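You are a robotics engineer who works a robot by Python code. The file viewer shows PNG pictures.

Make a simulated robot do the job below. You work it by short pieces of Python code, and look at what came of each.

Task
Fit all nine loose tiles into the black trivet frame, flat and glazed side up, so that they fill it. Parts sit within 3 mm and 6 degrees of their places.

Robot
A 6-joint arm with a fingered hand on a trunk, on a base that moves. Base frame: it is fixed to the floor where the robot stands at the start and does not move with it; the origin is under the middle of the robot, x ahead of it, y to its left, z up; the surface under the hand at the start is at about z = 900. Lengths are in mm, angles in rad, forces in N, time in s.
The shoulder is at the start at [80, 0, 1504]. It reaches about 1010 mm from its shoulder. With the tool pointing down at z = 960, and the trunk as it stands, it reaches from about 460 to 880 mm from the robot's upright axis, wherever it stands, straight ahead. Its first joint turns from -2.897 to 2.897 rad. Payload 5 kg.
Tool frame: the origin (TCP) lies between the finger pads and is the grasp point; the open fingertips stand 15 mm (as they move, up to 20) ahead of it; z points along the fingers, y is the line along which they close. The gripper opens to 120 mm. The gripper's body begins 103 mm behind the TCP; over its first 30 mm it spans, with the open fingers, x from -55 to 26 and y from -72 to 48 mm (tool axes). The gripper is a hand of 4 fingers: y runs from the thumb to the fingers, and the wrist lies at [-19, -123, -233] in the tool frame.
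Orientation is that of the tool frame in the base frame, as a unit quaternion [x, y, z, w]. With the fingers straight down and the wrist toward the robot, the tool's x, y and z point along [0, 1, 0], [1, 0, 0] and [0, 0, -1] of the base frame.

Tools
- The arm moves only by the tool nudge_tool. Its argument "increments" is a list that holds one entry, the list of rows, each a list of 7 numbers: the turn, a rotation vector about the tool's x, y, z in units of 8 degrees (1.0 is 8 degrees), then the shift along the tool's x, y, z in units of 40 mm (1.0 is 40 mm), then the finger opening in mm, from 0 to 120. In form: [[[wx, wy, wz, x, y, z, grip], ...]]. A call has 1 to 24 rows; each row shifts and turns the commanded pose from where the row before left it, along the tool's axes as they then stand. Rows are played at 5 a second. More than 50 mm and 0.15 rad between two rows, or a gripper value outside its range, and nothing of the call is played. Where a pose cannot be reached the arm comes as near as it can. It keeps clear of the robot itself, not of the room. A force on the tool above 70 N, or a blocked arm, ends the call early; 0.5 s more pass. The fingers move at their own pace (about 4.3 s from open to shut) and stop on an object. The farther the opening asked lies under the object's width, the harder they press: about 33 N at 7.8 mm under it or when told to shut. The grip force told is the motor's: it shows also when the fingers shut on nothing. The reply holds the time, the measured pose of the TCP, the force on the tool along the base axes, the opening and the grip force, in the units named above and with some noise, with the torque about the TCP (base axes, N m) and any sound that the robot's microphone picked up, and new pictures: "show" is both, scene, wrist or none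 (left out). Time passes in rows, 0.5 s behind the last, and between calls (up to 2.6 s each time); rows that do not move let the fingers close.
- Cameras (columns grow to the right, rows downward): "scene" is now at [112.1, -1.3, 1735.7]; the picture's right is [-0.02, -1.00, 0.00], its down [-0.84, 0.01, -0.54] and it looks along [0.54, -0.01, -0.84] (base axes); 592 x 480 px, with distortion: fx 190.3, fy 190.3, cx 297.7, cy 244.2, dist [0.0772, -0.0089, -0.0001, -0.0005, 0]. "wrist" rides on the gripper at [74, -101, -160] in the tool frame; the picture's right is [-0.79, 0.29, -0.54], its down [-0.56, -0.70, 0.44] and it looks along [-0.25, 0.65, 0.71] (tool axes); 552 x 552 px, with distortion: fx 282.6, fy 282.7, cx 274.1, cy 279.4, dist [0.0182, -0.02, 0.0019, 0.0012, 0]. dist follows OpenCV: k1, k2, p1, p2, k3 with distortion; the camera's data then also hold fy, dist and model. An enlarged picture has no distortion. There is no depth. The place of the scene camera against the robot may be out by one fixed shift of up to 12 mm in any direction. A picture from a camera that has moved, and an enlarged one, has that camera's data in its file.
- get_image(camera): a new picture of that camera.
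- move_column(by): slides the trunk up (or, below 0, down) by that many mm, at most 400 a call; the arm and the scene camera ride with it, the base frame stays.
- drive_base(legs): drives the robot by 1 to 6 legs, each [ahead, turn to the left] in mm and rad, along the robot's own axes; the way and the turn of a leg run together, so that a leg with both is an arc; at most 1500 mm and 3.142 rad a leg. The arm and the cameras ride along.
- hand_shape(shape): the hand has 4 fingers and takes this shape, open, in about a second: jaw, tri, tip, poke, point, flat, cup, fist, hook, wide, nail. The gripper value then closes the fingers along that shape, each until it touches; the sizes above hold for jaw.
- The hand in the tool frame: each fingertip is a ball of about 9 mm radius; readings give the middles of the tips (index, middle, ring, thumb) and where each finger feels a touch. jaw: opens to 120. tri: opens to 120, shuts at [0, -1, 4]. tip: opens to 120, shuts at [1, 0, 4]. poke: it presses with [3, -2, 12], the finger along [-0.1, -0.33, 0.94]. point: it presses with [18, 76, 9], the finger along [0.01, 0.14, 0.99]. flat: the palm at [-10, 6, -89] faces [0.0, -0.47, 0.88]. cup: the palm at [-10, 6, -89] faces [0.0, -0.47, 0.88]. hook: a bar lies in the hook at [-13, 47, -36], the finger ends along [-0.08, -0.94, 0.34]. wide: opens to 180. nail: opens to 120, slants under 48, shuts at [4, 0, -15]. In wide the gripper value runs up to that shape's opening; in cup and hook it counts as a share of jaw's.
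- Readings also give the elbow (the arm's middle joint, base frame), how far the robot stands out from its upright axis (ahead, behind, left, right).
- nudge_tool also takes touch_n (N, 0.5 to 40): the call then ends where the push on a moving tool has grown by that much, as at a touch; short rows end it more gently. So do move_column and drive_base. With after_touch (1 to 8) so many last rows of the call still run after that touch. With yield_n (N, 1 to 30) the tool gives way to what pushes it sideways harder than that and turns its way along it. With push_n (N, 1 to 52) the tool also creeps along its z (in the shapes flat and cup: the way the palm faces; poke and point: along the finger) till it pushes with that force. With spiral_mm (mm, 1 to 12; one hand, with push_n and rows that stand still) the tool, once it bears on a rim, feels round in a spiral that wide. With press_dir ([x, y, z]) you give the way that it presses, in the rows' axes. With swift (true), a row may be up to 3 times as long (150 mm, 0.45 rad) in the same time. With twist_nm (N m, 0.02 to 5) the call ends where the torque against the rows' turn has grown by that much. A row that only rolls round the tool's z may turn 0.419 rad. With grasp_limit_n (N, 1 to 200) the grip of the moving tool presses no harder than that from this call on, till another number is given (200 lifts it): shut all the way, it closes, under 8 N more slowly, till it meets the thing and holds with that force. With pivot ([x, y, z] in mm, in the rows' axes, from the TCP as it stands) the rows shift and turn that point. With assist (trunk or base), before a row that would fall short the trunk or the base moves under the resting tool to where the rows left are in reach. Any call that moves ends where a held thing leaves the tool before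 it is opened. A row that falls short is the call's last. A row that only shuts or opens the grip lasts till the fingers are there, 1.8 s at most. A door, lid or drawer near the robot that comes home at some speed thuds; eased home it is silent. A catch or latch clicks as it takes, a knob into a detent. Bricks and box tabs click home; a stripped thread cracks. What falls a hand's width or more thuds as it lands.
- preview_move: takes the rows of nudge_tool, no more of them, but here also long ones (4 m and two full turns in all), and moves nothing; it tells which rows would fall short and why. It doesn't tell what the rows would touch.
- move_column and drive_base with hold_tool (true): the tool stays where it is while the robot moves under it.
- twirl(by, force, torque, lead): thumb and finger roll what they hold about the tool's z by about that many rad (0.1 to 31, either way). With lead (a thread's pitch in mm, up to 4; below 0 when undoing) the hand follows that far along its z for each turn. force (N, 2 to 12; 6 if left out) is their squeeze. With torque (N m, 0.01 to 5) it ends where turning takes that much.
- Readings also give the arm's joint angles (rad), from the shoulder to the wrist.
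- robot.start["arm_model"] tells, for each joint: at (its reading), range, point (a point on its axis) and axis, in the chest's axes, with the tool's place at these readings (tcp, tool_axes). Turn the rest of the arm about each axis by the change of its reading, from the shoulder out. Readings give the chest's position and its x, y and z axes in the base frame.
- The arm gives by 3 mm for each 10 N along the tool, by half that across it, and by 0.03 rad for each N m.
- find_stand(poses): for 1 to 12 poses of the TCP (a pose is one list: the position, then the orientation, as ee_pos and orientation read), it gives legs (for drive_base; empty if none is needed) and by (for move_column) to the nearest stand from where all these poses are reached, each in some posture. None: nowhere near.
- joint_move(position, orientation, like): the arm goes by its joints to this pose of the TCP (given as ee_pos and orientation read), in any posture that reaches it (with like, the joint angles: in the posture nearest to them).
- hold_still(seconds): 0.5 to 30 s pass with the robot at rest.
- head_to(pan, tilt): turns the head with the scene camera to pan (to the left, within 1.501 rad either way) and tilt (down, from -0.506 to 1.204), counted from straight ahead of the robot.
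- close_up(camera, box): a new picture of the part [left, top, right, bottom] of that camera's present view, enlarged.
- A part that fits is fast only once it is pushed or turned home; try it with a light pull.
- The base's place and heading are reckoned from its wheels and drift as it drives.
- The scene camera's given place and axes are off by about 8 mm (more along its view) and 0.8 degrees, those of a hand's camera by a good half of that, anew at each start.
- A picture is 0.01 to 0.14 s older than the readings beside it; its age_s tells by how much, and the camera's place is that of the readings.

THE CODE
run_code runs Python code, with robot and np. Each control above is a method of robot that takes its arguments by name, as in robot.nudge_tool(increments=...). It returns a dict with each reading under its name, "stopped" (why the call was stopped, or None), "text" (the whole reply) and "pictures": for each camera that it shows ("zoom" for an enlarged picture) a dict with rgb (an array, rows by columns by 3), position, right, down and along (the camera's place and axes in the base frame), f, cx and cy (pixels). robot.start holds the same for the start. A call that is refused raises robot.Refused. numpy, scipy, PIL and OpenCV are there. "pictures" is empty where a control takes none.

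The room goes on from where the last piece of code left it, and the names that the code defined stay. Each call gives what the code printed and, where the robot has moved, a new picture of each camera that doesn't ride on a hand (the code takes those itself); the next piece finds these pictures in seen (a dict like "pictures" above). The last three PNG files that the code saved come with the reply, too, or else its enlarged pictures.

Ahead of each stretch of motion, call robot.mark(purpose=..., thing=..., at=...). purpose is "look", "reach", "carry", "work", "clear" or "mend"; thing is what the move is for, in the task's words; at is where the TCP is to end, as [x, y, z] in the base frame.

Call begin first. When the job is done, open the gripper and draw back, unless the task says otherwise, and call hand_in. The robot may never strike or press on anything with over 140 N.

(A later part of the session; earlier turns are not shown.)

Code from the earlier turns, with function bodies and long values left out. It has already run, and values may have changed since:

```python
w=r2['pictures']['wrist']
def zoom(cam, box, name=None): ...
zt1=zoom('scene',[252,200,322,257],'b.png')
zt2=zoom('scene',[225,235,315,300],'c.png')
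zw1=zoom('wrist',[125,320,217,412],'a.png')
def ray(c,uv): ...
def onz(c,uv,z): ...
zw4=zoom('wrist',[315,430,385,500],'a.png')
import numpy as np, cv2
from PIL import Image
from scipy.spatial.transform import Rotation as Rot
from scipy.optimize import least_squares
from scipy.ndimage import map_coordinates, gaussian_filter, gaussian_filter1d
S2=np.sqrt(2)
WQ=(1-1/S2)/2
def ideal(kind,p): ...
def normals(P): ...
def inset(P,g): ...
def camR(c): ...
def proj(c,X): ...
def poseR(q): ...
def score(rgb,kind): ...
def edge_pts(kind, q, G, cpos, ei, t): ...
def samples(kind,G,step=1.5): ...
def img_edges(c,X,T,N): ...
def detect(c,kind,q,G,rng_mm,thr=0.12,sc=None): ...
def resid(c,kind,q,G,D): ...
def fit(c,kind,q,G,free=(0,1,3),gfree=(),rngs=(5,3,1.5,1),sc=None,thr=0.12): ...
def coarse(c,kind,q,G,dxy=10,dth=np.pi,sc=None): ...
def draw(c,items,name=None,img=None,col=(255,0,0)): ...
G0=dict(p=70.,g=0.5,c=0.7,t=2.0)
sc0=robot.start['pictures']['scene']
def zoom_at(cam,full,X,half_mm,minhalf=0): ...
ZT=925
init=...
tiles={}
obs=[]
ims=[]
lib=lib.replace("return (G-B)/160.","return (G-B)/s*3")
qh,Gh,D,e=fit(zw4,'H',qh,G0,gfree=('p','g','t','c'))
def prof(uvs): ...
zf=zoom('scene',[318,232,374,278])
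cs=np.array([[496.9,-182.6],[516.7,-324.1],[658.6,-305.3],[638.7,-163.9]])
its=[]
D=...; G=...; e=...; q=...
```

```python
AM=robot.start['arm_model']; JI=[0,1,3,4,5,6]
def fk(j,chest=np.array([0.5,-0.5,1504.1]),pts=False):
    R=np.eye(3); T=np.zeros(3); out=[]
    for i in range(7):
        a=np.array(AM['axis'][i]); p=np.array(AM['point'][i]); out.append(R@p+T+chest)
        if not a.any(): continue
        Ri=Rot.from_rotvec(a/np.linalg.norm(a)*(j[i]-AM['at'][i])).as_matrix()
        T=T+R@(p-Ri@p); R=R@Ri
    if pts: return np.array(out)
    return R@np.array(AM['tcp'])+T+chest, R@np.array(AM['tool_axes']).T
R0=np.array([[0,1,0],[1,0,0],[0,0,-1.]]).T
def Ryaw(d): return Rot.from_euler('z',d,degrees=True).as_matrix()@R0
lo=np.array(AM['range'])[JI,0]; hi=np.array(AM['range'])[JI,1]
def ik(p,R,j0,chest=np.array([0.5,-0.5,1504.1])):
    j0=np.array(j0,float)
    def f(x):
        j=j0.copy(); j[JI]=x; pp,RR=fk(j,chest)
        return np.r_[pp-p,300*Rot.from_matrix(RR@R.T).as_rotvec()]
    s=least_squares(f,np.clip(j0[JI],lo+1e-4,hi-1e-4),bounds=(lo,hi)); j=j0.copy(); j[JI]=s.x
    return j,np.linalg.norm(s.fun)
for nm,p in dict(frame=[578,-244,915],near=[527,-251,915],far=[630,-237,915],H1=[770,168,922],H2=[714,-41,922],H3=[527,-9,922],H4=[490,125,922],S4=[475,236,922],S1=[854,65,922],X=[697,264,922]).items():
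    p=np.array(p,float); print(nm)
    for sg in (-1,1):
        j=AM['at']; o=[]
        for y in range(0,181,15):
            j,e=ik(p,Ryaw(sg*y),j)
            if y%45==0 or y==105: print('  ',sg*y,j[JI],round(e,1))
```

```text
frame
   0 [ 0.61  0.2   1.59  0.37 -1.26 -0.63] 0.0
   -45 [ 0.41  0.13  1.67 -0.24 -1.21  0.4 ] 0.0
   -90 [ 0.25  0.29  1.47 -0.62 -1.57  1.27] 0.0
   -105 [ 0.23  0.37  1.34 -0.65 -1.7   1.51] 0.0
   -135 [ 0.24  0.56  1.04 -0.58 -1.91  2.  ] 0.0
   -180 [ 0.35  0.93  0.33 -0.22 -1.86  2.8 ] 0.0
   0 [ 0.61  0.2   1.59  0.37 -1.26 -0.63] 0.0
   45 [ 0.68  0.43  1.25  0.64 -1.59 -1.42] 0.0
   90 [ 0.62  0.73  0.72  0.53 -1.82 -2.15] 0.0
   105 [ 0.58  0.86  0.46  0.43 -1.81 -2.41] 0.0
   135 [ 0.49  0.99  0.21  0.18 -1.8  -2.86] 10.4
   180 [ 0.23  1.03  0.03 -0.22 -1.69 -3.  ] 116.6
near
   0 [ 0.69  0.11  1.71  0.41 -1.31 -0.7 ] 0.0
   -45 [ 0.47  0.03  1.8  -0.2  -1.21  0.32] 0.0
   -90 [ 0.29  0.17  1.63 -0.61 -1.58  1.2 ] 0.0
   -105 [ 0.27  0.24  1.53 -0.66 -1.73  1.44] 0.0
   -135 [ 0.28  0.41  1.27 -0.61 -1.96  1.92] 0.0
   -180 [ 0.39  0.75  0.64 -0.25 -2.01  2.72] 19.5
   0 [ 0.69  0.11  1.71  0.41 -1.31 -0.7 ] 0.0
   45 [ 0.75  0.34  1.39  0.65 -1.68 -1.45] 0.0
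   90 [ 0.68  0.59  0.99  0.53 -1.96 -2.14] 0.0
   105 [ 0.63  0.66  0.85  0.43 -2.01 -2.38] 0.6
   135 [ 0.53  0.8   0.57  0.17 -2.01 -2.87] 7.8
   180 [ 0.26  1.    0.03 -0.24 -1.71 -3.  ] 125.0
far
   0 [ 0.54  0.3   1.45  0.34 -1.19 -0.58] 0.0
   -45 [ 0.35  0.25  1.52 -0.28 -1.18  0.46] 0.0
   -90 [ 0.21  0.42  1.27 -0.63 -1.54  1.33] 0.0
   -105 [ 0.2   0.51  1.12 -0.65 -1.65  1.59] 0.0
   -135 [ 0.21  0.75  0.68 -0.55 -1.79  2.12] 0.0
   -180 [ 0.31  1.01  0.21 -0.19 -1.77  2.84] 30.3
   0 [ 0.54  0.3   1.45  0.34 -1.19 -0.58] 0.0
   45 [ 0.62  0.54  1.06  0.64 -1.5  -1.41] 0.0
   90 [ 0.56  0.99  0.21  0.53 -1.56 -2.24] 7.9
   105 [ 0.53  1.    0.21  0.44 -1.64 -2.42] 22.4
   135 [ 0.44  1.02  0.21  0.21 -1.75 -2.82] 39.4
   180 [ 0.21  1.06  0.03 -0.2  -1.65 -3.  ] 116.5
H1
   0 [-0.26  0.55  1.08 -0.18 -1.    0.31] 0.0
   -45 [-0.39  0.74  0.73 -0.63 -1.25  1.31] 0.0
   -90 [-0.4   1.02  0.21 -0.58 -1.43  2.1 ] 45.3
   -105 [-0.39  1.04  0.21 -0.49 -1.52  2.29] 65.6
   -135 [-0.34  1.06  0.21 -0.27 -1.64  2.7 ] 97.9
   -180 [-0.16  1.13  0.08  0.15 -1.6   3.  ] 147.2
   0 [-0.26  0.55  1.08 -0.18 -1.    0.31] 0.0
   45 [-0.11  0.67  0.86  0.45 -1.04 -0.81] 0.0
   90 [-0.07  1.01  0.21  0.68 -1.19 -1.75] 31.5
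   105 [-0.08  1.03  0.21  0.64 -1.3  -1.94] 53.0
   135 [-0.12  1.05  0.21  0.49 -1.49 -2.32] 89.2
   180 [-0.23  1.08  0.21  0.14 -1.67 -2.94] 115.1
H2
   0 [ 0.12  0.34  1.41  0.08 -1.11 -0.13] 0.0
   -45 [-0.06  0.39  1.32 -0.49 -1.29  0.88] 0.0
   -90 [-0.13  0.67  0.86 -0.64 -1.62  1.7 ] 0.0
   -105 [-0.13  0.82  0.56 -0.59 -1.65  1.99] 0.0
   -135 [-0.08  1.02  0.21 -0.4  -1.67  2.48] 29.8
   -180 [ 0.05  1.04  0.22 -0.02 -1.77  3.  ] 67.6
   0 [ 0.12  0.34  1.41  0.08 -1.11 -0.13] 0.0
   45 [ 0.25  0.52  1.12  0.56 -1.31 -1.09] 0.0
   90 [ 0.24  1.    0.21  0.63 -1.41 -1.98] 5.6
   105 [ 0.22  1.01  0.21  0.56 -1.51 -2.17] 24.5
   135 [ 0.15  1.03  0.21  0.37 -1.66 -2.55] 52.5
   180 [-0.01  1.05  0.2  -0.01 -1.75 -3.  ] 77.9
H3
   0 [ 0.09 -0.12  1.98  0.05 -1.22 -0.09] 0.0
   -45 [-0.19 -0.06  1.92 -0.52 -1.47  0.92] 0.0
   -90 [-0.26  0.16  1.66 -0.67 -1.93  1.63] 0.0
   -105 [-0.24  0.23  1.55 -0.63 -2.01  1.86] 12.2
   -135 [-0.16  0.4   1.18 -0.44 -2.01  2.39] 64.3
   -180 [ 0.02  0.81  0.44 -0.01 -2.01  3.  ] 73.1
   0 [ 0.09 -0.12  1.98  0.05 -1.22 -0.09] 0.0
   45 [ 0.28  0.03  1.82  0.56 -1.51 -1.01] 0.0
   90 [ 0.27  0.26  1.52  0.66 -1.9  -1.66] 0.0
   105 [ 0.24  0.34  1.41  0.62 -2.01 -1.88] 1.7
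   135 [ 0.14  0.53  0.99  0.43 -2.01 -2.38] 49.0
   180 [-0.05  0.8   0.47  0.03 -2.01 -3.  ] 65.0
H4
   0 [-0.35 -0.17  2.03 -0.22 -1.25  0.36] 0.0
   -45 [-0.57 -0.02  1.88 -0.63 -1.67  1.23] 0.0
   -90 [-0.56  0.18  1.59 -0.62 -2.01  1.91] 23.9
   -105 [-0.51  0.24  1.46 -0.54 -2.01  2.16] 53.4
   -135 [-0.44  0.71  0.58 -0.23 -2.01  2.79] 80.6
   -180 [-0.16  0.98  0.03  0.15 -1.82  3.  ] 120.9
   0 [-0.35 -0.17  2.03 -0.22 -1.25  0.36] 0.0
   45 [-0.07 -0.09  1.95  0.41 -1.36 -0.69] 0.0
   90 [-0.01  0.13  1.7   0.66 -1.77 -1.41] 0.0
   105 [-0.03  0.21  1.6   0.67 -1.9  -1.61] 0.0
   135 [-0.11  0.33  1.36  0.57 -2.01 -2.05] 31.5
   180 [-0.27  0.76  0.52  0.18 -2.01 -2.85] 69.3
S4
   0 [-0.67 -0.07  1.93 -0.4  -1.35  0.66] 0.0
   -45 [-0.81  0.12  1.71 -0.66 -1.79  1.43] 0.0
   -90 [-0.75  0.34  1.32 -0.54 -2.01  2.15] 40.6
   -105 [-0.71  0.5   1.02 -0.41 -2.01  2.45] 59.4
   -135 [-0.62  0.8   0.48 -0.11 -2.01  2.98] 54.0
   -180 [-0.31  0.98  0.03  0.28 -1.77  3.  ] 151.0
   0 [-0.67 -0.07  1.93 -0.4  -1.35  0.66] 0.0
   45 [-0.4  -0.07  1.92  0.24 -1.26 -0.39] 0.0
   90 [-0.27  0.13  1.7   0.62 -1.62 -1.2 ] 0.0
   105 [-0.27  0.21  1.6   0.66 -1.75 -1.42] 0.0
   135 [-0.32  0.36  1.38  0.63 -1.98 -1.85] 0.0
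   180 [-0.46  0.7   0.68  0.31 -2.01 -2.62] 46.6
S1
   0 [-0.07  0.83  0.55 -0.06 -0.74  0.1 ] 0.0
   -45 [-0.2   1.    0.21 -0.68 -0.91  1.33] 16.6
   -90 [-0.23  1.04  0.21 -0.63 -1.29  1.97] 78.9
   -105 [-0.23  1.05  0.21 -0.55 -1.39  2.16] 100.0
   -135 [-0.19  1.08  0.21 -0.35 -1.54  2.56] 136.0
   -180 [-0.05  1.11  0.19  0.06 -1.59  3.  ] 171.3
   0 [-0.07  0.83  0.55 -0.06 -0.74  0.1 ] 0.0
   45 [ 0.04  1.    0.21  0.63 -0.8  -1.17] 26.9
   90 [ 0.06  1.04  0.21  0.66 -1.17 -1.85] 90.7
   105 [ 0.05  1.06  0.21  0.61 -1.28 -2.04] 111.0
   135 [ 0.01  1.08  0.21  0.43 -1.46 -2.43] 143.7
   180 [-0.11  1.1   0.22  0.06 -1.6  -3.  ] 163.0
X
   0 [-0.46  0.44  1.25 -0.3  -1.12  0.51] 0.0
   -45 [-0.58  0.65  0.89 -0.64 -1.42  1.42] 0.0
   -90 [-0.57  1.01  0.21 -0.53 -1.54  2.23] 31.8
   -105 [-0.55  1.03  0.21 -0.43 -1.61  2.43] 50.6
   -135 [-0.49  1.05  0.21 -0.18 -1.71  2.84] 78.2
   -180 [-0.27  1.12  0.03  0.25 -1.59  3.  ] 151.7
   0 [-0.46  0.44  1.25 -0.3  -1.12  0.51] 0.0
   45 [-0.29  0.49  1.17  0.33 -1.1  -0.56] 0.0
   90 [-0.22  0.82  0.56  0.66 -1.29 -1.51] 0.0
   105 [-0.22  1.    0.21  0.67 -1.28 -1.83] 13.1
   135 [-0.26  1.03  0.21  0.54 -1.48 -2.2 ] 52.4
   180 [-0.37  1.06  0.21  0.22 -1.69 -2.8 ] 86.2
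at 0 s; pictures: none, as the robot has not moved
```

```python
lib2=r'''
def corr(c,d):
    R=camR(c); c2=dict(c); c2['position']=np.array(c['position'],float)+R@d[:3]
    R2=R@Rot.from_rotvec(d[3:6]).as_matrix(); c2['right'],c2['down'],c2['along']=R2.T
    return c2
def slot(name,M):
    f=M['frame']; p=M['G'][0]; R=Rot.from_euler('z',f[2]).as_matrix()[:2,:2]
    L={'Q0':(-1,1,-90),'Q1':(-1,-1,0),'Q2':(1,-1,90),'Q3':(1,1,180),'near':(-1,0,0),'right':(0,-1,90),'far':(1,0,180),'left':(0,1,-90),'mid':(0,0,0),
       'nl':(-.5,.5,0),'nr':(-.5,-.5,0),'fr':(.5,-.5,0),'fl':(.5,.5,0)}[name]
    return np.r_[f[:2]+R@np.array(L[:2])*p,M['z'][1],f[2]+np.radians(L[2])]
def getq(name,M):
    if name[0]=='Q': return slot(name,M)
    v=M[name]; return np.array([v[0],v[1],M['z'][2 if '@' in name else 0],v[2]])
def getG(M,kind='S'):
    g=M['G']
    if kind=='Q': return dict(p=g[0],g=M['GQ'][0],t=M['GQ'][1],c=g[3])
    return dict(p=g[0],g=g[1],t=g[2],c=g[3])
def cam_of(o,M):
    d=M[o['cam']].copy()
    k='v%s%s'%(o['cam'][0],o['view'])
    if k in M: d=d+M[k]
    return corr(o['c'],d)
PRI={'scene':(np.zeros(6),np.r_[[9,9,12],[0.012]*3]),'wrist':(np.zeros(6),np.r_[[3.5,3.5,5],[0.007]*3]),
     'G':(np.array([71,0.5,3,0.8]),np.array([5,0.5,0.5,0.15])),'GQ':(np.array([0.5,2.5]),np.array([0.5,1])),'z':(np.array([925,920,920]),np.array([20,20,20]))}
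def BA(obs,M,verbose=True):
    M={k:np.array(v,float) for k,v in M.items()}
    for o in obs: M.setdefault('v%s%s'%(o['cam'][0],o['view']),np.zeros(6))
    keys=list(M); ofs=np.cumsum([0]+[len(M[k]) for k in keys]); idx={k:np.arange(ofs[i],ofs[i+1]) for i,k in enumerate(keys)}
    def r_o(o,M): return resid(cam_of(o,M),o['name'][0],getq(o['name'],M),getG(M,o['name'][0]),o['D'])
    for it in range(6):
        Hs=np.zeros((ofs[-1],)*2); b=np.zeros(ofs[-1])
        for o in obs:
            n=len(o['D']['ei'])
            if n<8 or o.get('skip'): continue
            ks=[o['cam'],'z','G']+(['frame','GQ'] if o['name'][0]=='Q' else [o['name']])
            r=r_o(o,M); J=[]; I=[]
            for k in ks:
                for j in range(len(M[k])):
                    M[k][j]+=1e-5; d=(r_o(o,M)-r)/1e-5; M[k][j]-=1e-5; d[abs(d)>5e3]=0
                    J.append(d); I.append(idx[k][j])
            J+=J[:6]; I+=list(idx['v%s%s'%(o['cam'][0],o['view'])])
            J=np.array(J).T; sig=np.hypot(0.1,0.25/o['D']['ppm']); wt=1/(1+(r/(2*sig))**2)/sig**2/8
            Hs[np.ix_(I,I)]+=J.T@(J*wt[:,None]); b[I]+=J.T@(wt*r); o['e']=1.48*np.median(abs(r))
        for k in keys:
            m,s=PRI.get(k,(np.zeros(6),np.r_[[0.25]*3,[0.0012]*3]) if k[0]=='v' else (M[k],np.full(len(M[k]),100.)))
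            Hs[idx[k],idx[k]]+=1/s**2; b[idx[k]]+=(M[k]-m)/s**2
        i1,i2=idx['z'][1:]; wz=1/0.3**2; dz=M['z'][1]-M['z'][2]
        Hs[i1,i1]+=wz;Hs[i2,i2]+=wz;Hs[i1,i2]-=wz;Hs[i2,i1]-=wz;b[i1]+=wz*dz;b[i2]-=wz*dz
        dx=-np.linalg.solve(Hs,b)
        for k in keys: M[k]+=dx[idx[k]]
    sd=np.sqrt(np.diag(np.linalg.inv(Hs)))
    if verbose:
        for k in ['scene','wrist','z','G','GQ','frame']:
            u=np.r_[1,1,1,57.3,57.3,57.3] if len(M[k])==6 else np.r_[1,1,57.3] if k=='frame' else 1
            print(k,M[k]*u,'+-',sd[idx[k]]*u)
    return M
def observe(cam,full,name,view,rngs=(4,2,1,0.7),search=0,sc=None,add=True):
    q=getq(name,M); kind=name[0]; G=getG(M,kind)
    cen=q[:3]+poseR(q)@{'H':[12,0,0],'Q':[12,12,0]}.get(kind,[0,0,0])
    fc=corr(full,M[cam]); u=proj(fc,cen)[0]; H,W=full['rgb'].shape[:2]
    if (cen-fc['position'])@fc['along']<50 or not(0<u[0]<W and 0<u[1]<H): return None
    z=zoom_at(cam,fc,cen,34 if kind=='Q' else 46,34 if cam=='scene' else 44)
    c=corr(z,M[cam])
    if search: q=coarse(c,kind,q,G,search,0.12,sc)
    q2,_,D,e=fit(c,kind,q,G,rngs=rngs,sc=sc)
    o=dict(name=name,cam=cam,c=z,D=D,view=view,sc=sc,q=q2,e0=e)
    good=len(D['ei'])>0.3*D['n'] and e<0.35
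    print(' ',cam,name,'d',(q2-getq(name,M))[:2],round(np.degrees(q2[3]-getq(name,M)[3]),1),len(D['ei']),'/',D['n'],round(e,2),'' if good else 'REJ')
    if good and add: obs.append(o)
    o['im']=draw(c,[(kind,q2,G,D)])
    return o
def sheet(os_,name,n=3,sz=360):
    ims=[cv2.resize(o['im'] if isinstance(o,dict) else o,(sz,sz),interpolation=cv2.INTER_AREA) for o in os_ if o is not None]
    while len(ims)%n: ims.append(ims[0]*0)
    Image.fromarray(np.vstack([np.hstack(ims[i:i+n]) for i in range(0,len(ims),n)])).save(name)
'''
open('lib2.py','w').write(lib2); exec(lib2)
M=dict(scene=np.zeros(6),wrist=np.zeros(6),z=np.array([925.,915,915]),G=np.array([71.4,0.5,3,0.8]),GQ=np.array([0.5,2.5]),frame=np.array([579.3,-244.6,np.radians(7.9)]))
for k,q in tiles.items(): M[k]=q[[0,1,3]]
obs=[]
os_=[observe('scene',sc0,k,0) for k in ['S1','S2','S3','H1','H3','Q0','Q1','Q2','Q3']]
os2=[observe('wrist',w,k,0,search=24 if k!='X' else 0) for k in ['X','H2','S3','H1','S2']]
sheet(os2,'a.png')
print([o['c']['position'] for o in os2])
M=BA(obs,M); print([(o['name'],round(o['e'],2)) for o in obs])
```

```text
scene S1 d [ 0.32 -0.3 ] 0.2 128 / 128 0.38 REJ
  scene S2 d [ 0.08 -0.13] 0.3 128 / 128 0.28 
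  scene S3 d [-0.25 -0.11] 0.0 128 / 128 0.01 
  scene H1 d [0.24 0.09] -0.1 104 / 104 0.03 
  scene H3 d [ 0.27 -0.01] 0.0 104 / 104 0.0 
  scene Q0 d [-0.6   0.06] 0.1 72 / 72 0.19 
  scene Q1 d [-0.47  0.14] -0.1 72 / 72 0.18 
  scene Q2 d [ 0.31 -0.31] -0.3 72 / 72 0.22 
  scene Q3 d [0.01 0.17] -0.2 72 / 72 0.25 
  wrist X d [ 0.21 -0.12] -0.0 120 / 120 0.09 
  wrist H2 d [-19.47 -15.9 ] -1.4 100 / 104 0.11 
  wrist S3 d [-16.84 -11.45] -1.2 88 / 128 0.1 
  wrist H1 d [-14.98 -15.06] -1.3 102 / 104 0.05 
  wrist S2 d [-17.77 -15.58] -1.0 49 / 128 0.14 
[array([ 574. ,  312.6, 1297.1]), array([ 574. ,  312.6, 1297.1]), array([ 574. ,  312.6, 1297.1]), array([ 574. ,  312.6, 1297.1]), array([ 574. ,  312.6, 1297.1])]
scene [-0.32  1.93 -3.81 -0.63  0.4   0.76] +- [5.63 4.19 9.37 0.11 0.21 0.29]
wrist [-0.2   0.03  1.56  0.11 -0.37 -0.14] +- [3.26 3.32 4.45 0.23 0.19 0.25]
z [929.51 926.74 926.74] +- [6.53 6.69 6.7 ]
G [70.32  0.47  3.04  0.82] +- [0.99 0.05 0.19 0.14]
GQ [0.61 1.57] +- [0.1  0.51]
frame [ 554.14 -245.15    7.13] +- [4.95 8.01 0.34]
[('S2', np.float64(0.2)), ('S3', np.float64(0.11)), ('H1', np.float64(0.13)), ('H3', np.float64(0.05)), ('Q0', np.float64(0.18)), ('Q1', np.float64(0.1)), ('Q2', np.float64(0.18)), ('Q3', np.float64(0.14)), ('X', np.float64(0.12)), ('H2', np.float64(0.05)), ('S3', np.float64(0.04)), ('H1', np.float64(0.05)), ('S2', np.float64(0.07))]
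at 0 s; pictures: a.png
```

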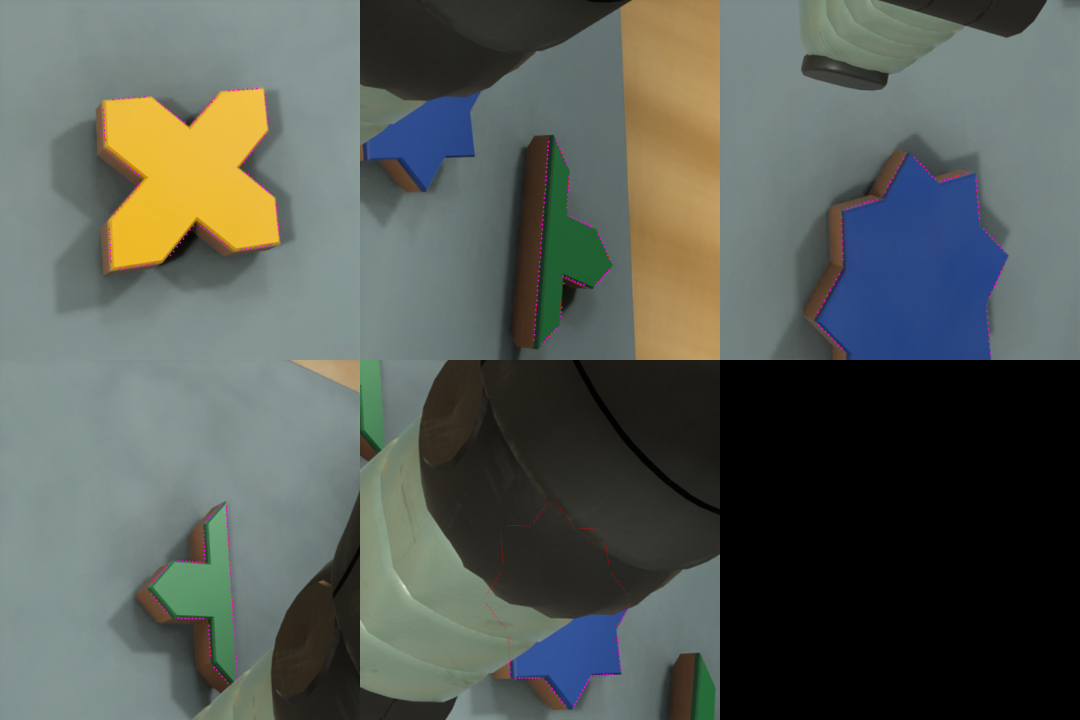

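```python
lib3=r'''
def Rof(s): return Rot.from_quat(s['orientation']).as_matrix()
def yawof(R): return np.degrees(np.arctan2(R[1,1]-R[0,0],R[0,1]+R[1,0]))
def rows_from(p0,Rs,poses):
    rows=[]; p=np.array(p0,float); R=Rs
    for pp,RR,g in poses:
        rows.append([float(v) for v in np.r_[Rot.from_matrix(R.T@RR).as_rotvec()/np.radians(8),R.T@(pp-p)/40,g]]); p,R=np.array(pp,float),RR
    return rows
def plan(p0,y0,via,p1,y1,g0,g1,vmax=42,wmax=7.5,nmin=2,yspan=(0,1),gat=0):
    # smooth path (B-spline through control points), eased speed
    C=np.array([p0]+list(via)+[p1],float)
    from scipy.interpolate import BSpline
    k=min(2,len(C)-1); kn=np.r_[[0]*k,np.linspace(0,1,len(C)-k+1),[1]*k]
    P=BSpline(kn,C,k)(np.linspace(0,1,400)); s=np.r_[0,np.cumsum(np.linalg.norm(np.diff(P,axis=0),axis=1))]
    fr=s/s[-1] if s[-1]>1e-6 else np.linspace(0,1,400)
    Y=y0+(y1-y0)*np.clip((fr-yspan[0])/(yspan[1]-yspan[0]),0,1)
    cost=np.r_[0,np.cumsum(np.maximum(np.diff(s)/vmax,abs(np.diff(Y))/wmax)+1e-9)]
    for n in range(nmin,80):
        v=np.minimum(1,np.minimum(np.arange(n)+1,n-np.arange(n))/2.6)
        if v.sum()>=cost[-1]: break
    cs=np.cumsum(v)/v.sum()*cost[-1]
    return [(np.array([np.interp(c,cost,P[:,i]) for i in range(3)]),Ryaw(np.interp(c,cost,Y)),g1 if np.interp(c,cost,fr)>=gat else g0) for c in cs]
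def brief(r):
    R=Rof(r); print('t',r['t'],'pos',r['ee_pos'],'yaw %.2f'%yawof(R),'tilt',np.degrees(R[:2,2]),'F',r['wrist_force'],'w',r['grip_width'],'gf',r['gripper_force'],'stop',r['stopped'])
def play(poses,**kw):
    rows=rows_from(ST['p'],ST['R'],poses); assert len(rows)<=24,len(rows)
    r=robot.nudge_tool(increments=[rows],**kw)
    ST.update(p=np.array(poses[-1][0],float),R=poses[-1][1],g=poses[-1][2],r=r); ST['view']+=1; LOG.append((ST['view'],ST['p'].copy(),ST['R'].copy(),r))
    brief(r); print('   cmd',ST['p'],'%.2f'%yawof(ST['R']),'err',np.array(r['ee_pos'])-ST['p'])
    if 'sound' in r['text'] or 'heard' in r['text']: print(r['text'])
    return r
def go(p1,y1=None,g=None,via=(),vmax=42,wmax=7.5,nmin=2,yspan=(0,1),gat=0,hold=0,**kw):
    y0=yawof(ST['R']); ps=plan(ST['p'],y0,via,p1,y0 if y1 is None else y1,ST['g'],ST['g'] if g is None else g,vmax,wmax,nmin,yspan,gat)
    return play(ps+[ps[-1]]*hold,**kw)
def pic(cam): return robot.get_image(camera=cam)['pictures'][cam]
def mark(p,t,at): robot.mark(purpose=p,thing=t,at=[round(float(v),1) for v in at])
'''
open('lib3.py','w').write(lib3); exec(lib3)
LOG=[]
ST=dict(p=np.array(robot.start['ee_pos']),R=R0.copy(),g=120,view=0,r=robot.start)
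q=getq('H1',M); gp=q[:3]+poseR(q)@[19.5,0,0]; print(gp,np.degrees(q[3])-90)
mark('reach','green half-cross tile',gp)
r=robot.hand_shape(shape='tip'); print(r['text'])
r=go([gp[0],gp[1],1015],np.degrees(q[3])-90,44,vmax=22)
print(r['text'])
wf=pic('wrist'); Image.fromarray(wf['rgb']).save('a.png')
```

```text
[751.8  158.23 929.51] 25.6775864308197
t: 0.9
ee_pos: [673.6, 238.4, 1136.9]
orientation: [0.707, 0.707, 0.0, 0.0]
wrist_force: [-0.7, -0.2, 0.5]
torque: [0.04, 0.0, 0.03]
grip_width: 116.0
gripper_force: 0.1
shape: tip
fingertips: [[-0.4, 65.0, 5.2], [-11.8, -4.2, -49.8], [-32.9, -8.2, -62.2], [-0.1, -70.2, 0.9]]
joint angles: [-0.436, 0.532, 0.0, 1.766, -0.258, -1.695, 0.323]
elbow: [299.4, 101.2, 1174.0]
trunk travel left (down, up): [-783.0, 57.0]
robot x, y, heading: [-1.0, 0.8, 0.001]
stands out: [750.0, 296.0, 338.0, 338.0]
chest position: [0.4, -0.5, 1504.1]
chest axes: [[1.0, 0.0, 0.0], [0.0, 1.0, -0.0001], [0.0, 0.0001, 1.0]]
head pan, tilt: [-0.017, 0.998]
t 3.4 pos [753.6, 157.3, 1015.3] yaw 25.48 tilt [-0.16 -0.04] F [0.7, -0.7, 1.0] w 45.4 gf 0.0 stop None
   cmd [ 751.8   158.23 1015.  ] 25.68 err [ 1.8  -0.93  0.3 ]
t: 3.4
ee_pos: [753.6, 157.3, 1015.3]
orientation: [0.534, 0.846, -0.001, -0.001]
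wrist_force: [0.7, -0.7, 1.0]
torque: [-0.01, -0.02, -0.01]
grip_width: 45.4
gripper_force: 0.0
shape: tip
fingertips: [[-0.6, 30.8, 4.6], [-11.9, -3.1, -55.9], [-31.8, -8.3, -64.8], [0.6, -31.7, 2.8]]
joint angles: [-0.154, 0.545, 0.0, 1.354, 0.18, -1.283, -0.288]
elbow: [321.7, 35.7, 1176.4]
joints allow a turn about the tool's z of: [1.92, -1.047]
trunk travel left (down, up): [-783.0, 57.0]
robot x, y, heading: [-1.0, 0.8, 0.001]
stands out: [816.0, 296.0, 338.0, 338.0]
chest position: [0.6, -0.5, 1504.1]
chest axes: [[1.0, 0.0, -0.0001], [0.0, 1.0, 0.0], [0.0001, 0.0, 1.0]]
head pan, tilt: [-0.017, 0.998]
at 3 s; pictures: scene, a.png
```

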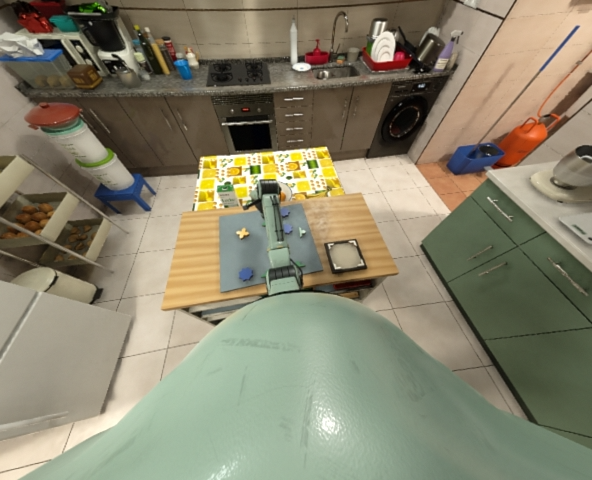

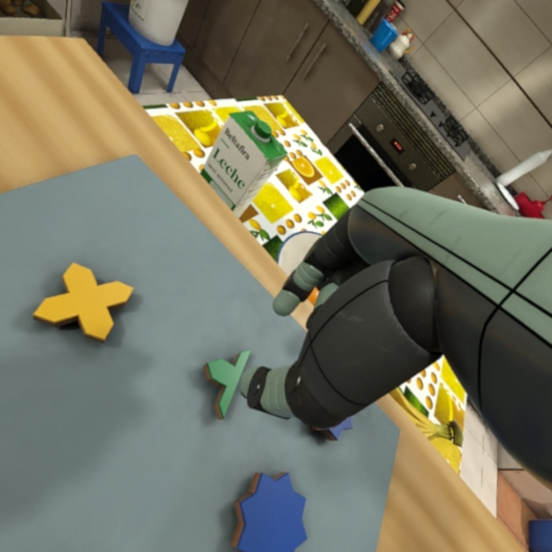

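```python
def camtool(c,r):
    R=Rof(r); return R.T@(c['position']-np.array(r['ee_pos'])), R.T@camR(c)
print(camtool(w,robot.start)[0],camtool(wf,r)[0]); print(robot.get_image(camera='wrist').keys())
np.set_printoptions(precision=4); print(camtool(w,robot.start)[1],camtool(wf,r)[1]); np.set_printoptions(precision=2)
v=ST['view']; sf=seen['scene']
c=corr(sf,M['scene']); X=onz(c,[246,274],M['z'][0])[0]
z=zoom_at('scene',c,X,46,34); q=coarse(corr(z,M['scene']),'S',np.r_[X,0],getG(M),8,np.pi/8); M['S4']=q[[0,1,3]]
os_=[observe('wrist',wf,k,v,search=8) for k in ['X','H1','S2','S1']]+[observe('scene',sf,k,v) for k in ['X','S4']]
sheet(os_,'a.png')
M=BA(obs,M); print([(o['name'],round(float(o['e']),2)) for o in obs])
z=zoom('wrist',[190,260,350,420]); c=corr(z,M['wrist']); im=z['rgb'].copy()
def drawtips(c,r,im,ids=(0,3)):
    for i in ids:
        X=Rof(r)@np.array(r['fingertips'][i])+r['ee_pos']; u=proj(c,X)[0]; rad=9*c['f']/((X-c['position'])@c['along'])
        cv2.circle(im,(int(u[0]),int(u[1])),int(rad),(255,0,0),1)
    return im
Image.fromarray(drawtips(c,r,im)).save('b.png')
```

```text
[  74.1  -99.7 -160.4] [  75.05 -100.53 -158.98]
dict_keys(['stopped', 'text', 'taken', 'pictures'])
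[[-0.7881 -0.5614 -0.2524]
 [ 0.2896 -0.7     0.6528]
 [-0.5431  0.4414  0.7143]] [[-0.7884 -0.5603 -0.254 ]
 [ 0.2886 -0.7014  0.6517]
 [-0.5433  0.4405  0.7147]]
  wrist X d [-3.93 -0.08] -0.2 120 / 120 0.13 
  wrist H1 d [-4.36 -0.53] -0.1 103 / 103 0.09 
  wrist S2 d [-4.5  -0.28] -0.3 90 / 128 0.07 
  wrist S1 d [-2. -8.] 6.9 3 / 128 9 REJ
  scene X d [ 0.07 -0.58] 0.4 89 / 120 0.53 REJ
  scene S4 d [ 1.3  -0.13] -0.4 126 / 128 0.01 
scene [ 0.91  4.61 -1.62 -0.59  0.64  1.06] +- [4.11 3.06 5.2  0.11 0.18 0.25]
wrist [ 4.59  3.82  3.19 -0.08 -0.23  0.07] +- [2.38 2.31 3.14 0.18 0.15 0.21]
z [930.36 927.45 927.45] +- [3.73 3.98 3.99]
G [70.06  0.46  2.97  0.83] +- [0.29 0.04 0.18 0.14]
GQ [0.58 1.37] +- [0.1 0.5]
frame [ 550.23 -248.95    6.74] +- [3.69 3.14 0.29]
[('S2', 0.21), ('S3', 0.1), ('H1', 0.14), ('H3', 0.05), ('Q0', 0.15), ('Q1', 0.14), ('Q2', 0.21), ('Q3', 0.13), ('X', 0.09), ('H2', 0.05), ('S3', 0.04), ('H1', 0.06), ('S2', 0.08), ('X', 0.16), ('H1', 0.08), ('S2', 0.04), ('S4', 0.11)]
at 3 s; pictures: a.png, b.png
```

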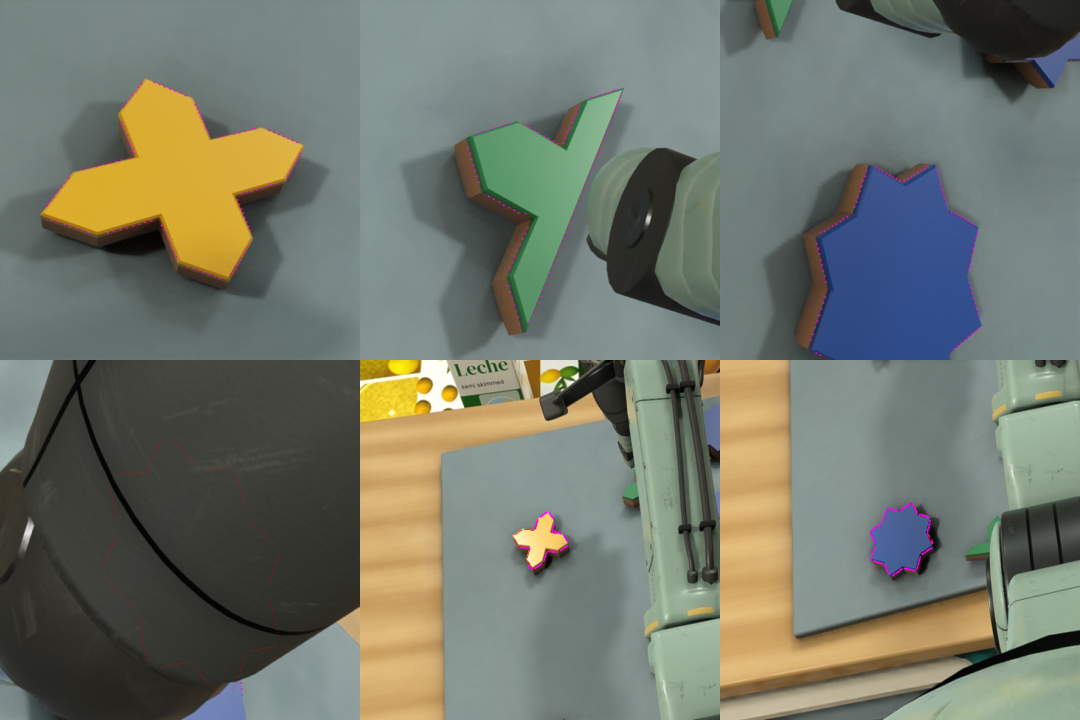

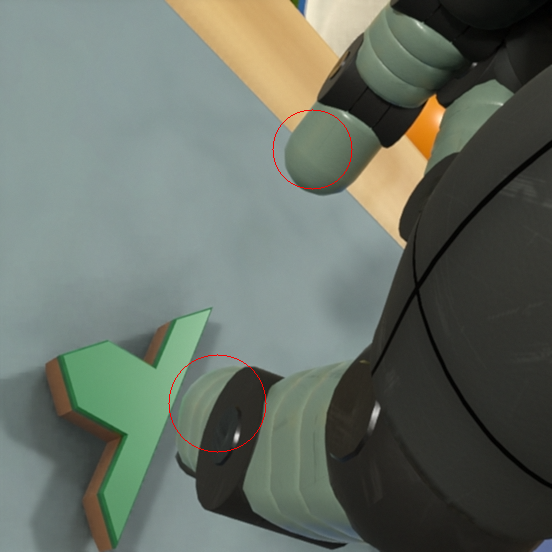

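```python
print(sc0['position'],sf['position'],sc0['along'],sf['along'])
zi=zoom('wrist',[262,283,306,327],'a.png'); zth=zoom('wrist',[230,355,290,415],'b.png')
print({k:v for k,v in zi.items() if k!='rgb'}); print(wf['position'])
```

```text
[ 112.1   -1.3 1735.7] [ 112.1   -1.4 1735.7] [ 0.54 -0.01 -0.84] [ 0.54 -0.01 -0.84]
{'position': array([ 631. ,  181.9, 1174.6]), 'right': array([ 0.6 , -0.59,  0.54]), 'down': array([-0.39, -0.81, -0.44]), 'along': array([ 0.7 ,  0.05, -0.72]), 'f': 3543.7, 'cx': 151.9, 'cy': -44.7, 'age_s': 0.039}
[ 631.   181.9 1174.6]
at 3 s; pictures: a.png, b.png
```

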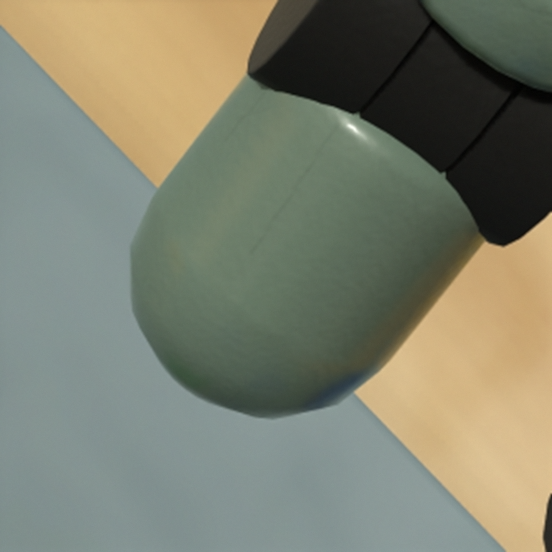

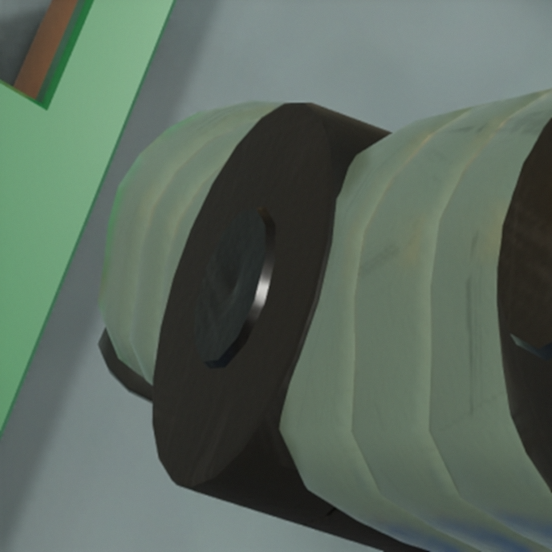

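```python
CT=np.array([74.3,-100.7,-159.8]); CR=(camtool(w,robot.start)[1]+camtool(wf,r)[1])/2
TIPS=[(np.array(r['fingertips'][0]),np.array([(277-zi['cx'])/zi['f'],(272-zi['cy'])/zi['f']]))]
lib2=lib2.replace("        i1,i2=idx['z'][1:]","""        for X,uv in TIPS:
            def rt(d):
                Y=(CR@Rot.from_rotvec(d[3:]).as_matrix()).T@(X-CT-CR@d[:3]); return (Y[:2]-uv*Y[2])/0.7
            r=rt(M['wrist']); J=np.array([(rt(M['wrist']+1e-5*np.eye(6)[j])-r)/1e-5 for j in range(6)]).T
            Hs[np.ix_(idx['wrist'],idx['wrist'])]+=J.T@J; b[idx['wrist']]+=J.T@r
        i1,i2=idx['z'][1:]""")
open('lib2.py','w').write(lib2); exec(lib2)
M=BA(obs,M); print({k:M[k]*np.r_[1,1,1,57,57,57] for k in M if k[0]=='v'})
q=getq('H1',M); gp=q[:3]+poseR(q)@[19.5,0,0]; print(gp,np.degrees(q[3])-90)
def tool_from_cam(c):
    R=camR(c)@CR.T; return c['position']-R@CT,R
p,R=tool_from_cam(wf); print(p,yawof(R)); p,R=tool_from_cam(w); print(p,yawof(R))
# thickness from the wrist picture of H1
zh=zoom('wrist',[195,343,275,423],'a.png')
```

```text
scene [-2.85  5.76  3.76 -0.6   0.66  1.14] +- [3.62 1.94 4.47 0.11 0.18 0.24]
wrist [ 1.45  2.58  6.06 -0.2  -0.23  0.16] +- [0.86 1.05 2.5  0.17 0.15 0.2 ]
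z [927.99 924.61 924.61] +- [1.77 2.35 2.36]
G [69.84  0.46  2.95  0.83] +- [0.24 0.04 0.18 0.14]
GQ [0.59 1.42] +- [0.1  0.49]
frame [ 550.54 -244.7     6.65] +- [3.44 2.01 0.28]
{'vs0': array([-0.  , -0.02, -0.03,  0.01, -0.  ,  0.02]), 'vw0': array([-0.08,  0.16, -0.07, -0.06, -0.03,  0.07]), 'vw1': array([ 0.15, -0.1 ,  0.08,  0.04,  0.04, -0.06]), 'vs1': array([-0.  ,  0.02,  0.03, -0.02,  0.01, -0.  ])}
[749.57 154.17 927.99] 25.243503035230404
[ 753.36  157.86 1014.45] 25.42500928580279
[ 674.84  238.44 1137.32] 0.054314633825429344
at 3 s; pictures: a.png
```

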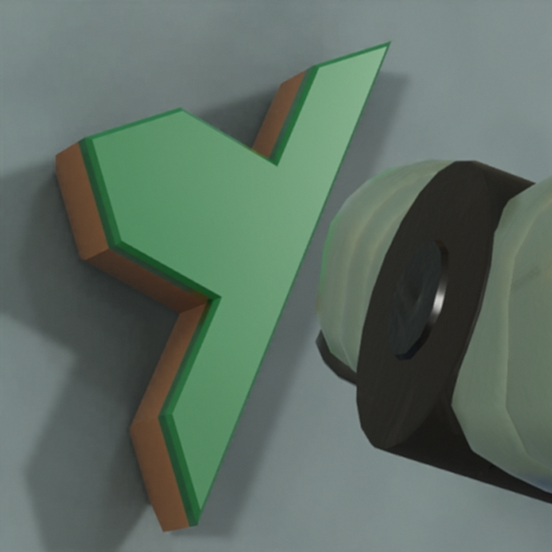

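```python
def sync(c,a=1.0):
    p,R=tool_from_cam(c); d=p-ST['p']; dy=yawof(R)-yawof(ST['R'])
    print('   cam-tcp',p,'%.2f'%yawof(R),'tilt',np.degrees(R[:2,2]),'d',d,'%.2f'%dy)
    ST['p']=ST['p']+a*d; ST['R']=Ryaw(yawof(ST['R'])+a*dy)
sync(wf,0.8)
gp=q[:3]+poseR(q)@[21,0,0]
mark('reach','green half-cross tile',gp)
r=go([gp[0],gp[1],950],np.degrees(q[3])-90,36,vmax=22)
wf=pic('wrist'); sync(wf,0.5); v=ST['view']
os_=[observe('wrist',wf,k,v) for k in ['X','H1','S2','S1']]
sheet(os_,'a.png',2,480)
M=BA(obs,M); print([(o['name'],round(float(o['e']),2)) for o in obs[-4:]])
q=getq('H1',M); gp=q[:3]+poseR(q)@[21,0,0]; print(gp,np.degrees(q[3])-90, r['fingertips'])
z=zoom('wrist',[190,260,350,420]); Image.fromarray(drawtips(corr(z,M['wrist']),r,z['rgb'].copy())).save('b.png')
```

```text
cam-tcp [ 753.36  157.86 1014.45] 25.43 tilt [-0.17 -0.06] d [ 1.56 -0.38 -0.55] -0.25
t 4.8 pos [748.1, 154.7, 948.7] yaw 25.48 tilt [-0.16 -0.04] F [-0.6, 0.2, 1.1] w 34.2 gf 0.1 stop None
   cmd [748.93 155.53 950.  ] 25.24 err [-0.83 -0.83 -1.3 ]
   cam-tcp [748.49 154.56 949.02] 25.36 tilt [-0.05 -0.04] d [-0.44 -0.96 -0.98] 0.11
  wrist X d [ 0.25 -0.09] -0.3 116 / 120 0.18 
  wrist H1 d [0. 0.] 0.0 0 / 103 9 REJ
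  wrist S2 d [-0.46  0.7 ] -0.2 80 / 128 0.13 
  wrist S1 d [0. 0.] 0.0 1 / 128 9 REJ
scene [-3.09  6.83  0.1  -0.59  0.7   1.19] +- [3.57 1.85 3.89 0.11 0.18 0.24]
wrist [ 1.35  2.82  4.19 -0.14 -0.19  0.18] +- [0.85 1.03 2.3  0.16 0.14 0.2 ]
z [928.12 924.5  924.5 ] +- [1.7  2.26 2.28]
G [70.08  0.46  2.91  0.83] +- [0.19 0.04 0.17 0.14]
GQ [0.59 1.41] +- [0.1 0.5]
frame [ 548.96 -245.83    6.58] +- [3.3  1.72 0.28]
[('S2', 0.03), ('S4', 0.11), ('X', 0.2), ('S2', 0.06)]
[748.32 155.39 928.12] 25.183877409868387 [[0.1, 27.4, 4.7], [-11.9, -3.1, -55.9], [-31.8, -8.3, -64.8], [0.2, -27.9, 4.2]]
at 5 s; pictures: scene, a.png, b.png
```

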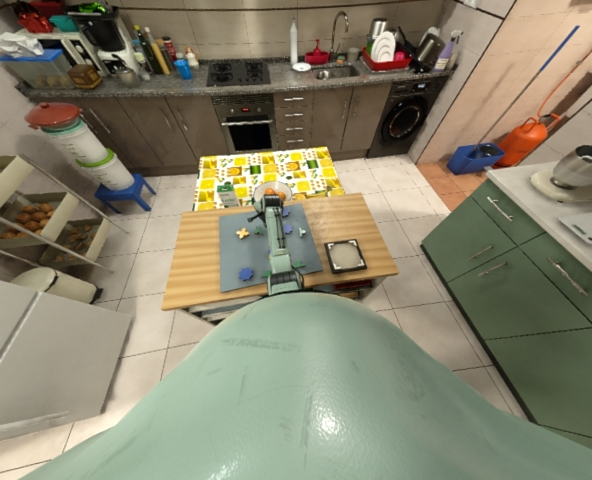

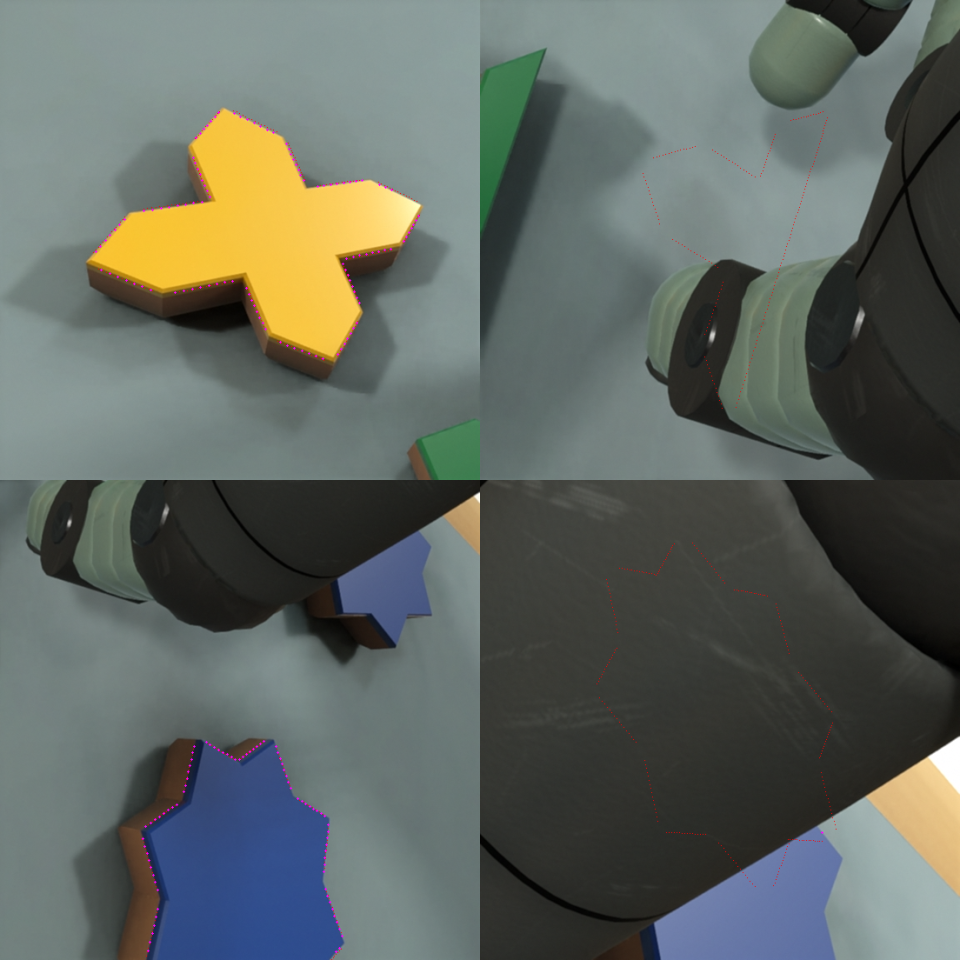

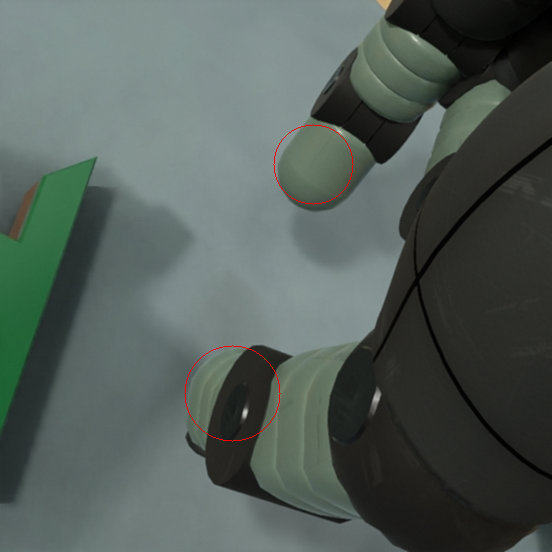

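```python
print(r['text'])
Image.fromarray(pic('wrist')['rgb']).save('a.png')
zoom('scene',[210,190,380,300],'b.png');
```

```text
t: 4.8
ee_pos: [748.1, 154.7, 948.7]
orientation: [0.534, 0.846, -0.001, -0.001]
wrist_force: [-0.6, 0.2, 1.1]
torque: [0.02, -0.01, 0.0]
grip_width: 34.2
gripper_force: 0.1
shape: tip
fingertips: [[0.1, 27.4, 4.7], [-11.9, -3.1, -55.9], [-31.8, -8.3, -64.8], [0.2, -27.9, 4.2]]
joint angles: [-0.148, 0.504, 0.0, 1.232, 0.194, -1.122, -0.325]
elbow: [309.3, 32.3, 1164.3]
joints allow a turn about the tool's z of: [1.745, -1.047]
trunk travel left (down, up): [-783.0, 57.0]
robot x, y, heading: [-1.0, 0.8, 0.001]
stands out: [810.0, 296.0, 338.0, 338.0]
chest position: [0.6, -0.5, 1504.1]
chest axes: [[1.0, 0.0, -0.0001], [0.0, 1.0, 0.0], [0.0001, 0.0, 1.0]]
head pan, tilt: [-0.017, 0.998]
at 5 s; pictures: a.png, b.png
```

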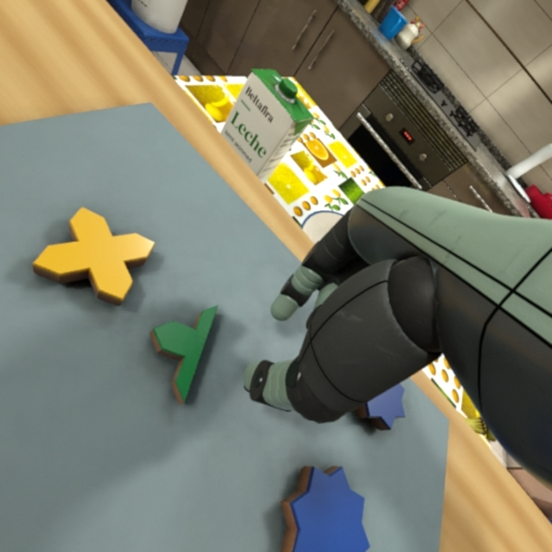

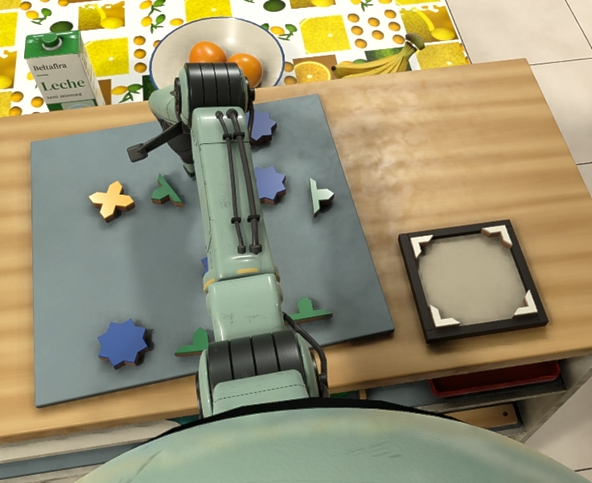

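```python
X=onz(corr(wf,M['wrist']),[203,350],M['z'][0])[0]
M['H1b']=np.array([X[0],X[1],M['H1'][2]])
o=observe('wrist',wf,'H1b',v,search=10); M['H1b']=o['q'][[0,1,3]]
sf=seen['scene']; o2=observe('scene',sf,'H1b',v)
X=onz(corr(sf,M['scene']),[269,278],M['z'][0])[0]; M['H4']=np.array([X[0],X[1],0.1])
o3=observe('scene',sf,'H4',v,search=12,add=False); M['H4']=o3['q'][[0,1,3]]
sheet([o,o2,o3],'a.png',3,480)
M=BA(obs,M)
q=getq('H1b',M); gp=q[:3]+poseR(q)@[21,0,0]; print(gp,np.degrees(q[3])-90,M['H4'])
zi=zoom('wrist',[260,286,304,330],'b.png')
```

```text
wrist H1b d [1.4  0.53] 8.7 103 / 103 0.08 
  scene H1b d [ 0.18 -0.19] 0.5 103 / 103 0.28 
  scene H4 d [9.34 4.62] -1.8 69 / 103 0.2 
scene [-3.22  7.04  0.05 -0.58  0.71  1.2 ] +- [3.56 1.84 3.89 0.1  0.17 0.24]
wrist [ 1.34  2.82  4.06 -0.14 -0.19  0.18] +- [0.85 1.03 2.29 0.16 0.14 0.2 ]
z [928.19 924.12 924.12] +- [1.7  2.21 2.23]
G [70.12  0.48  2.94  0.83] +- [0.18 0.03 0.17 0.14]
GQ [0.59 1.4 ] +- [0.1 0.5]
frame [ 549.11 -245.98    6.58] +- [3.29 1.71 0.28]
[699.94 193.32 928.19] 33.998985293863484 [448.45 121.51   0.07]
at 5 s; pictures: a.png, b.png
```

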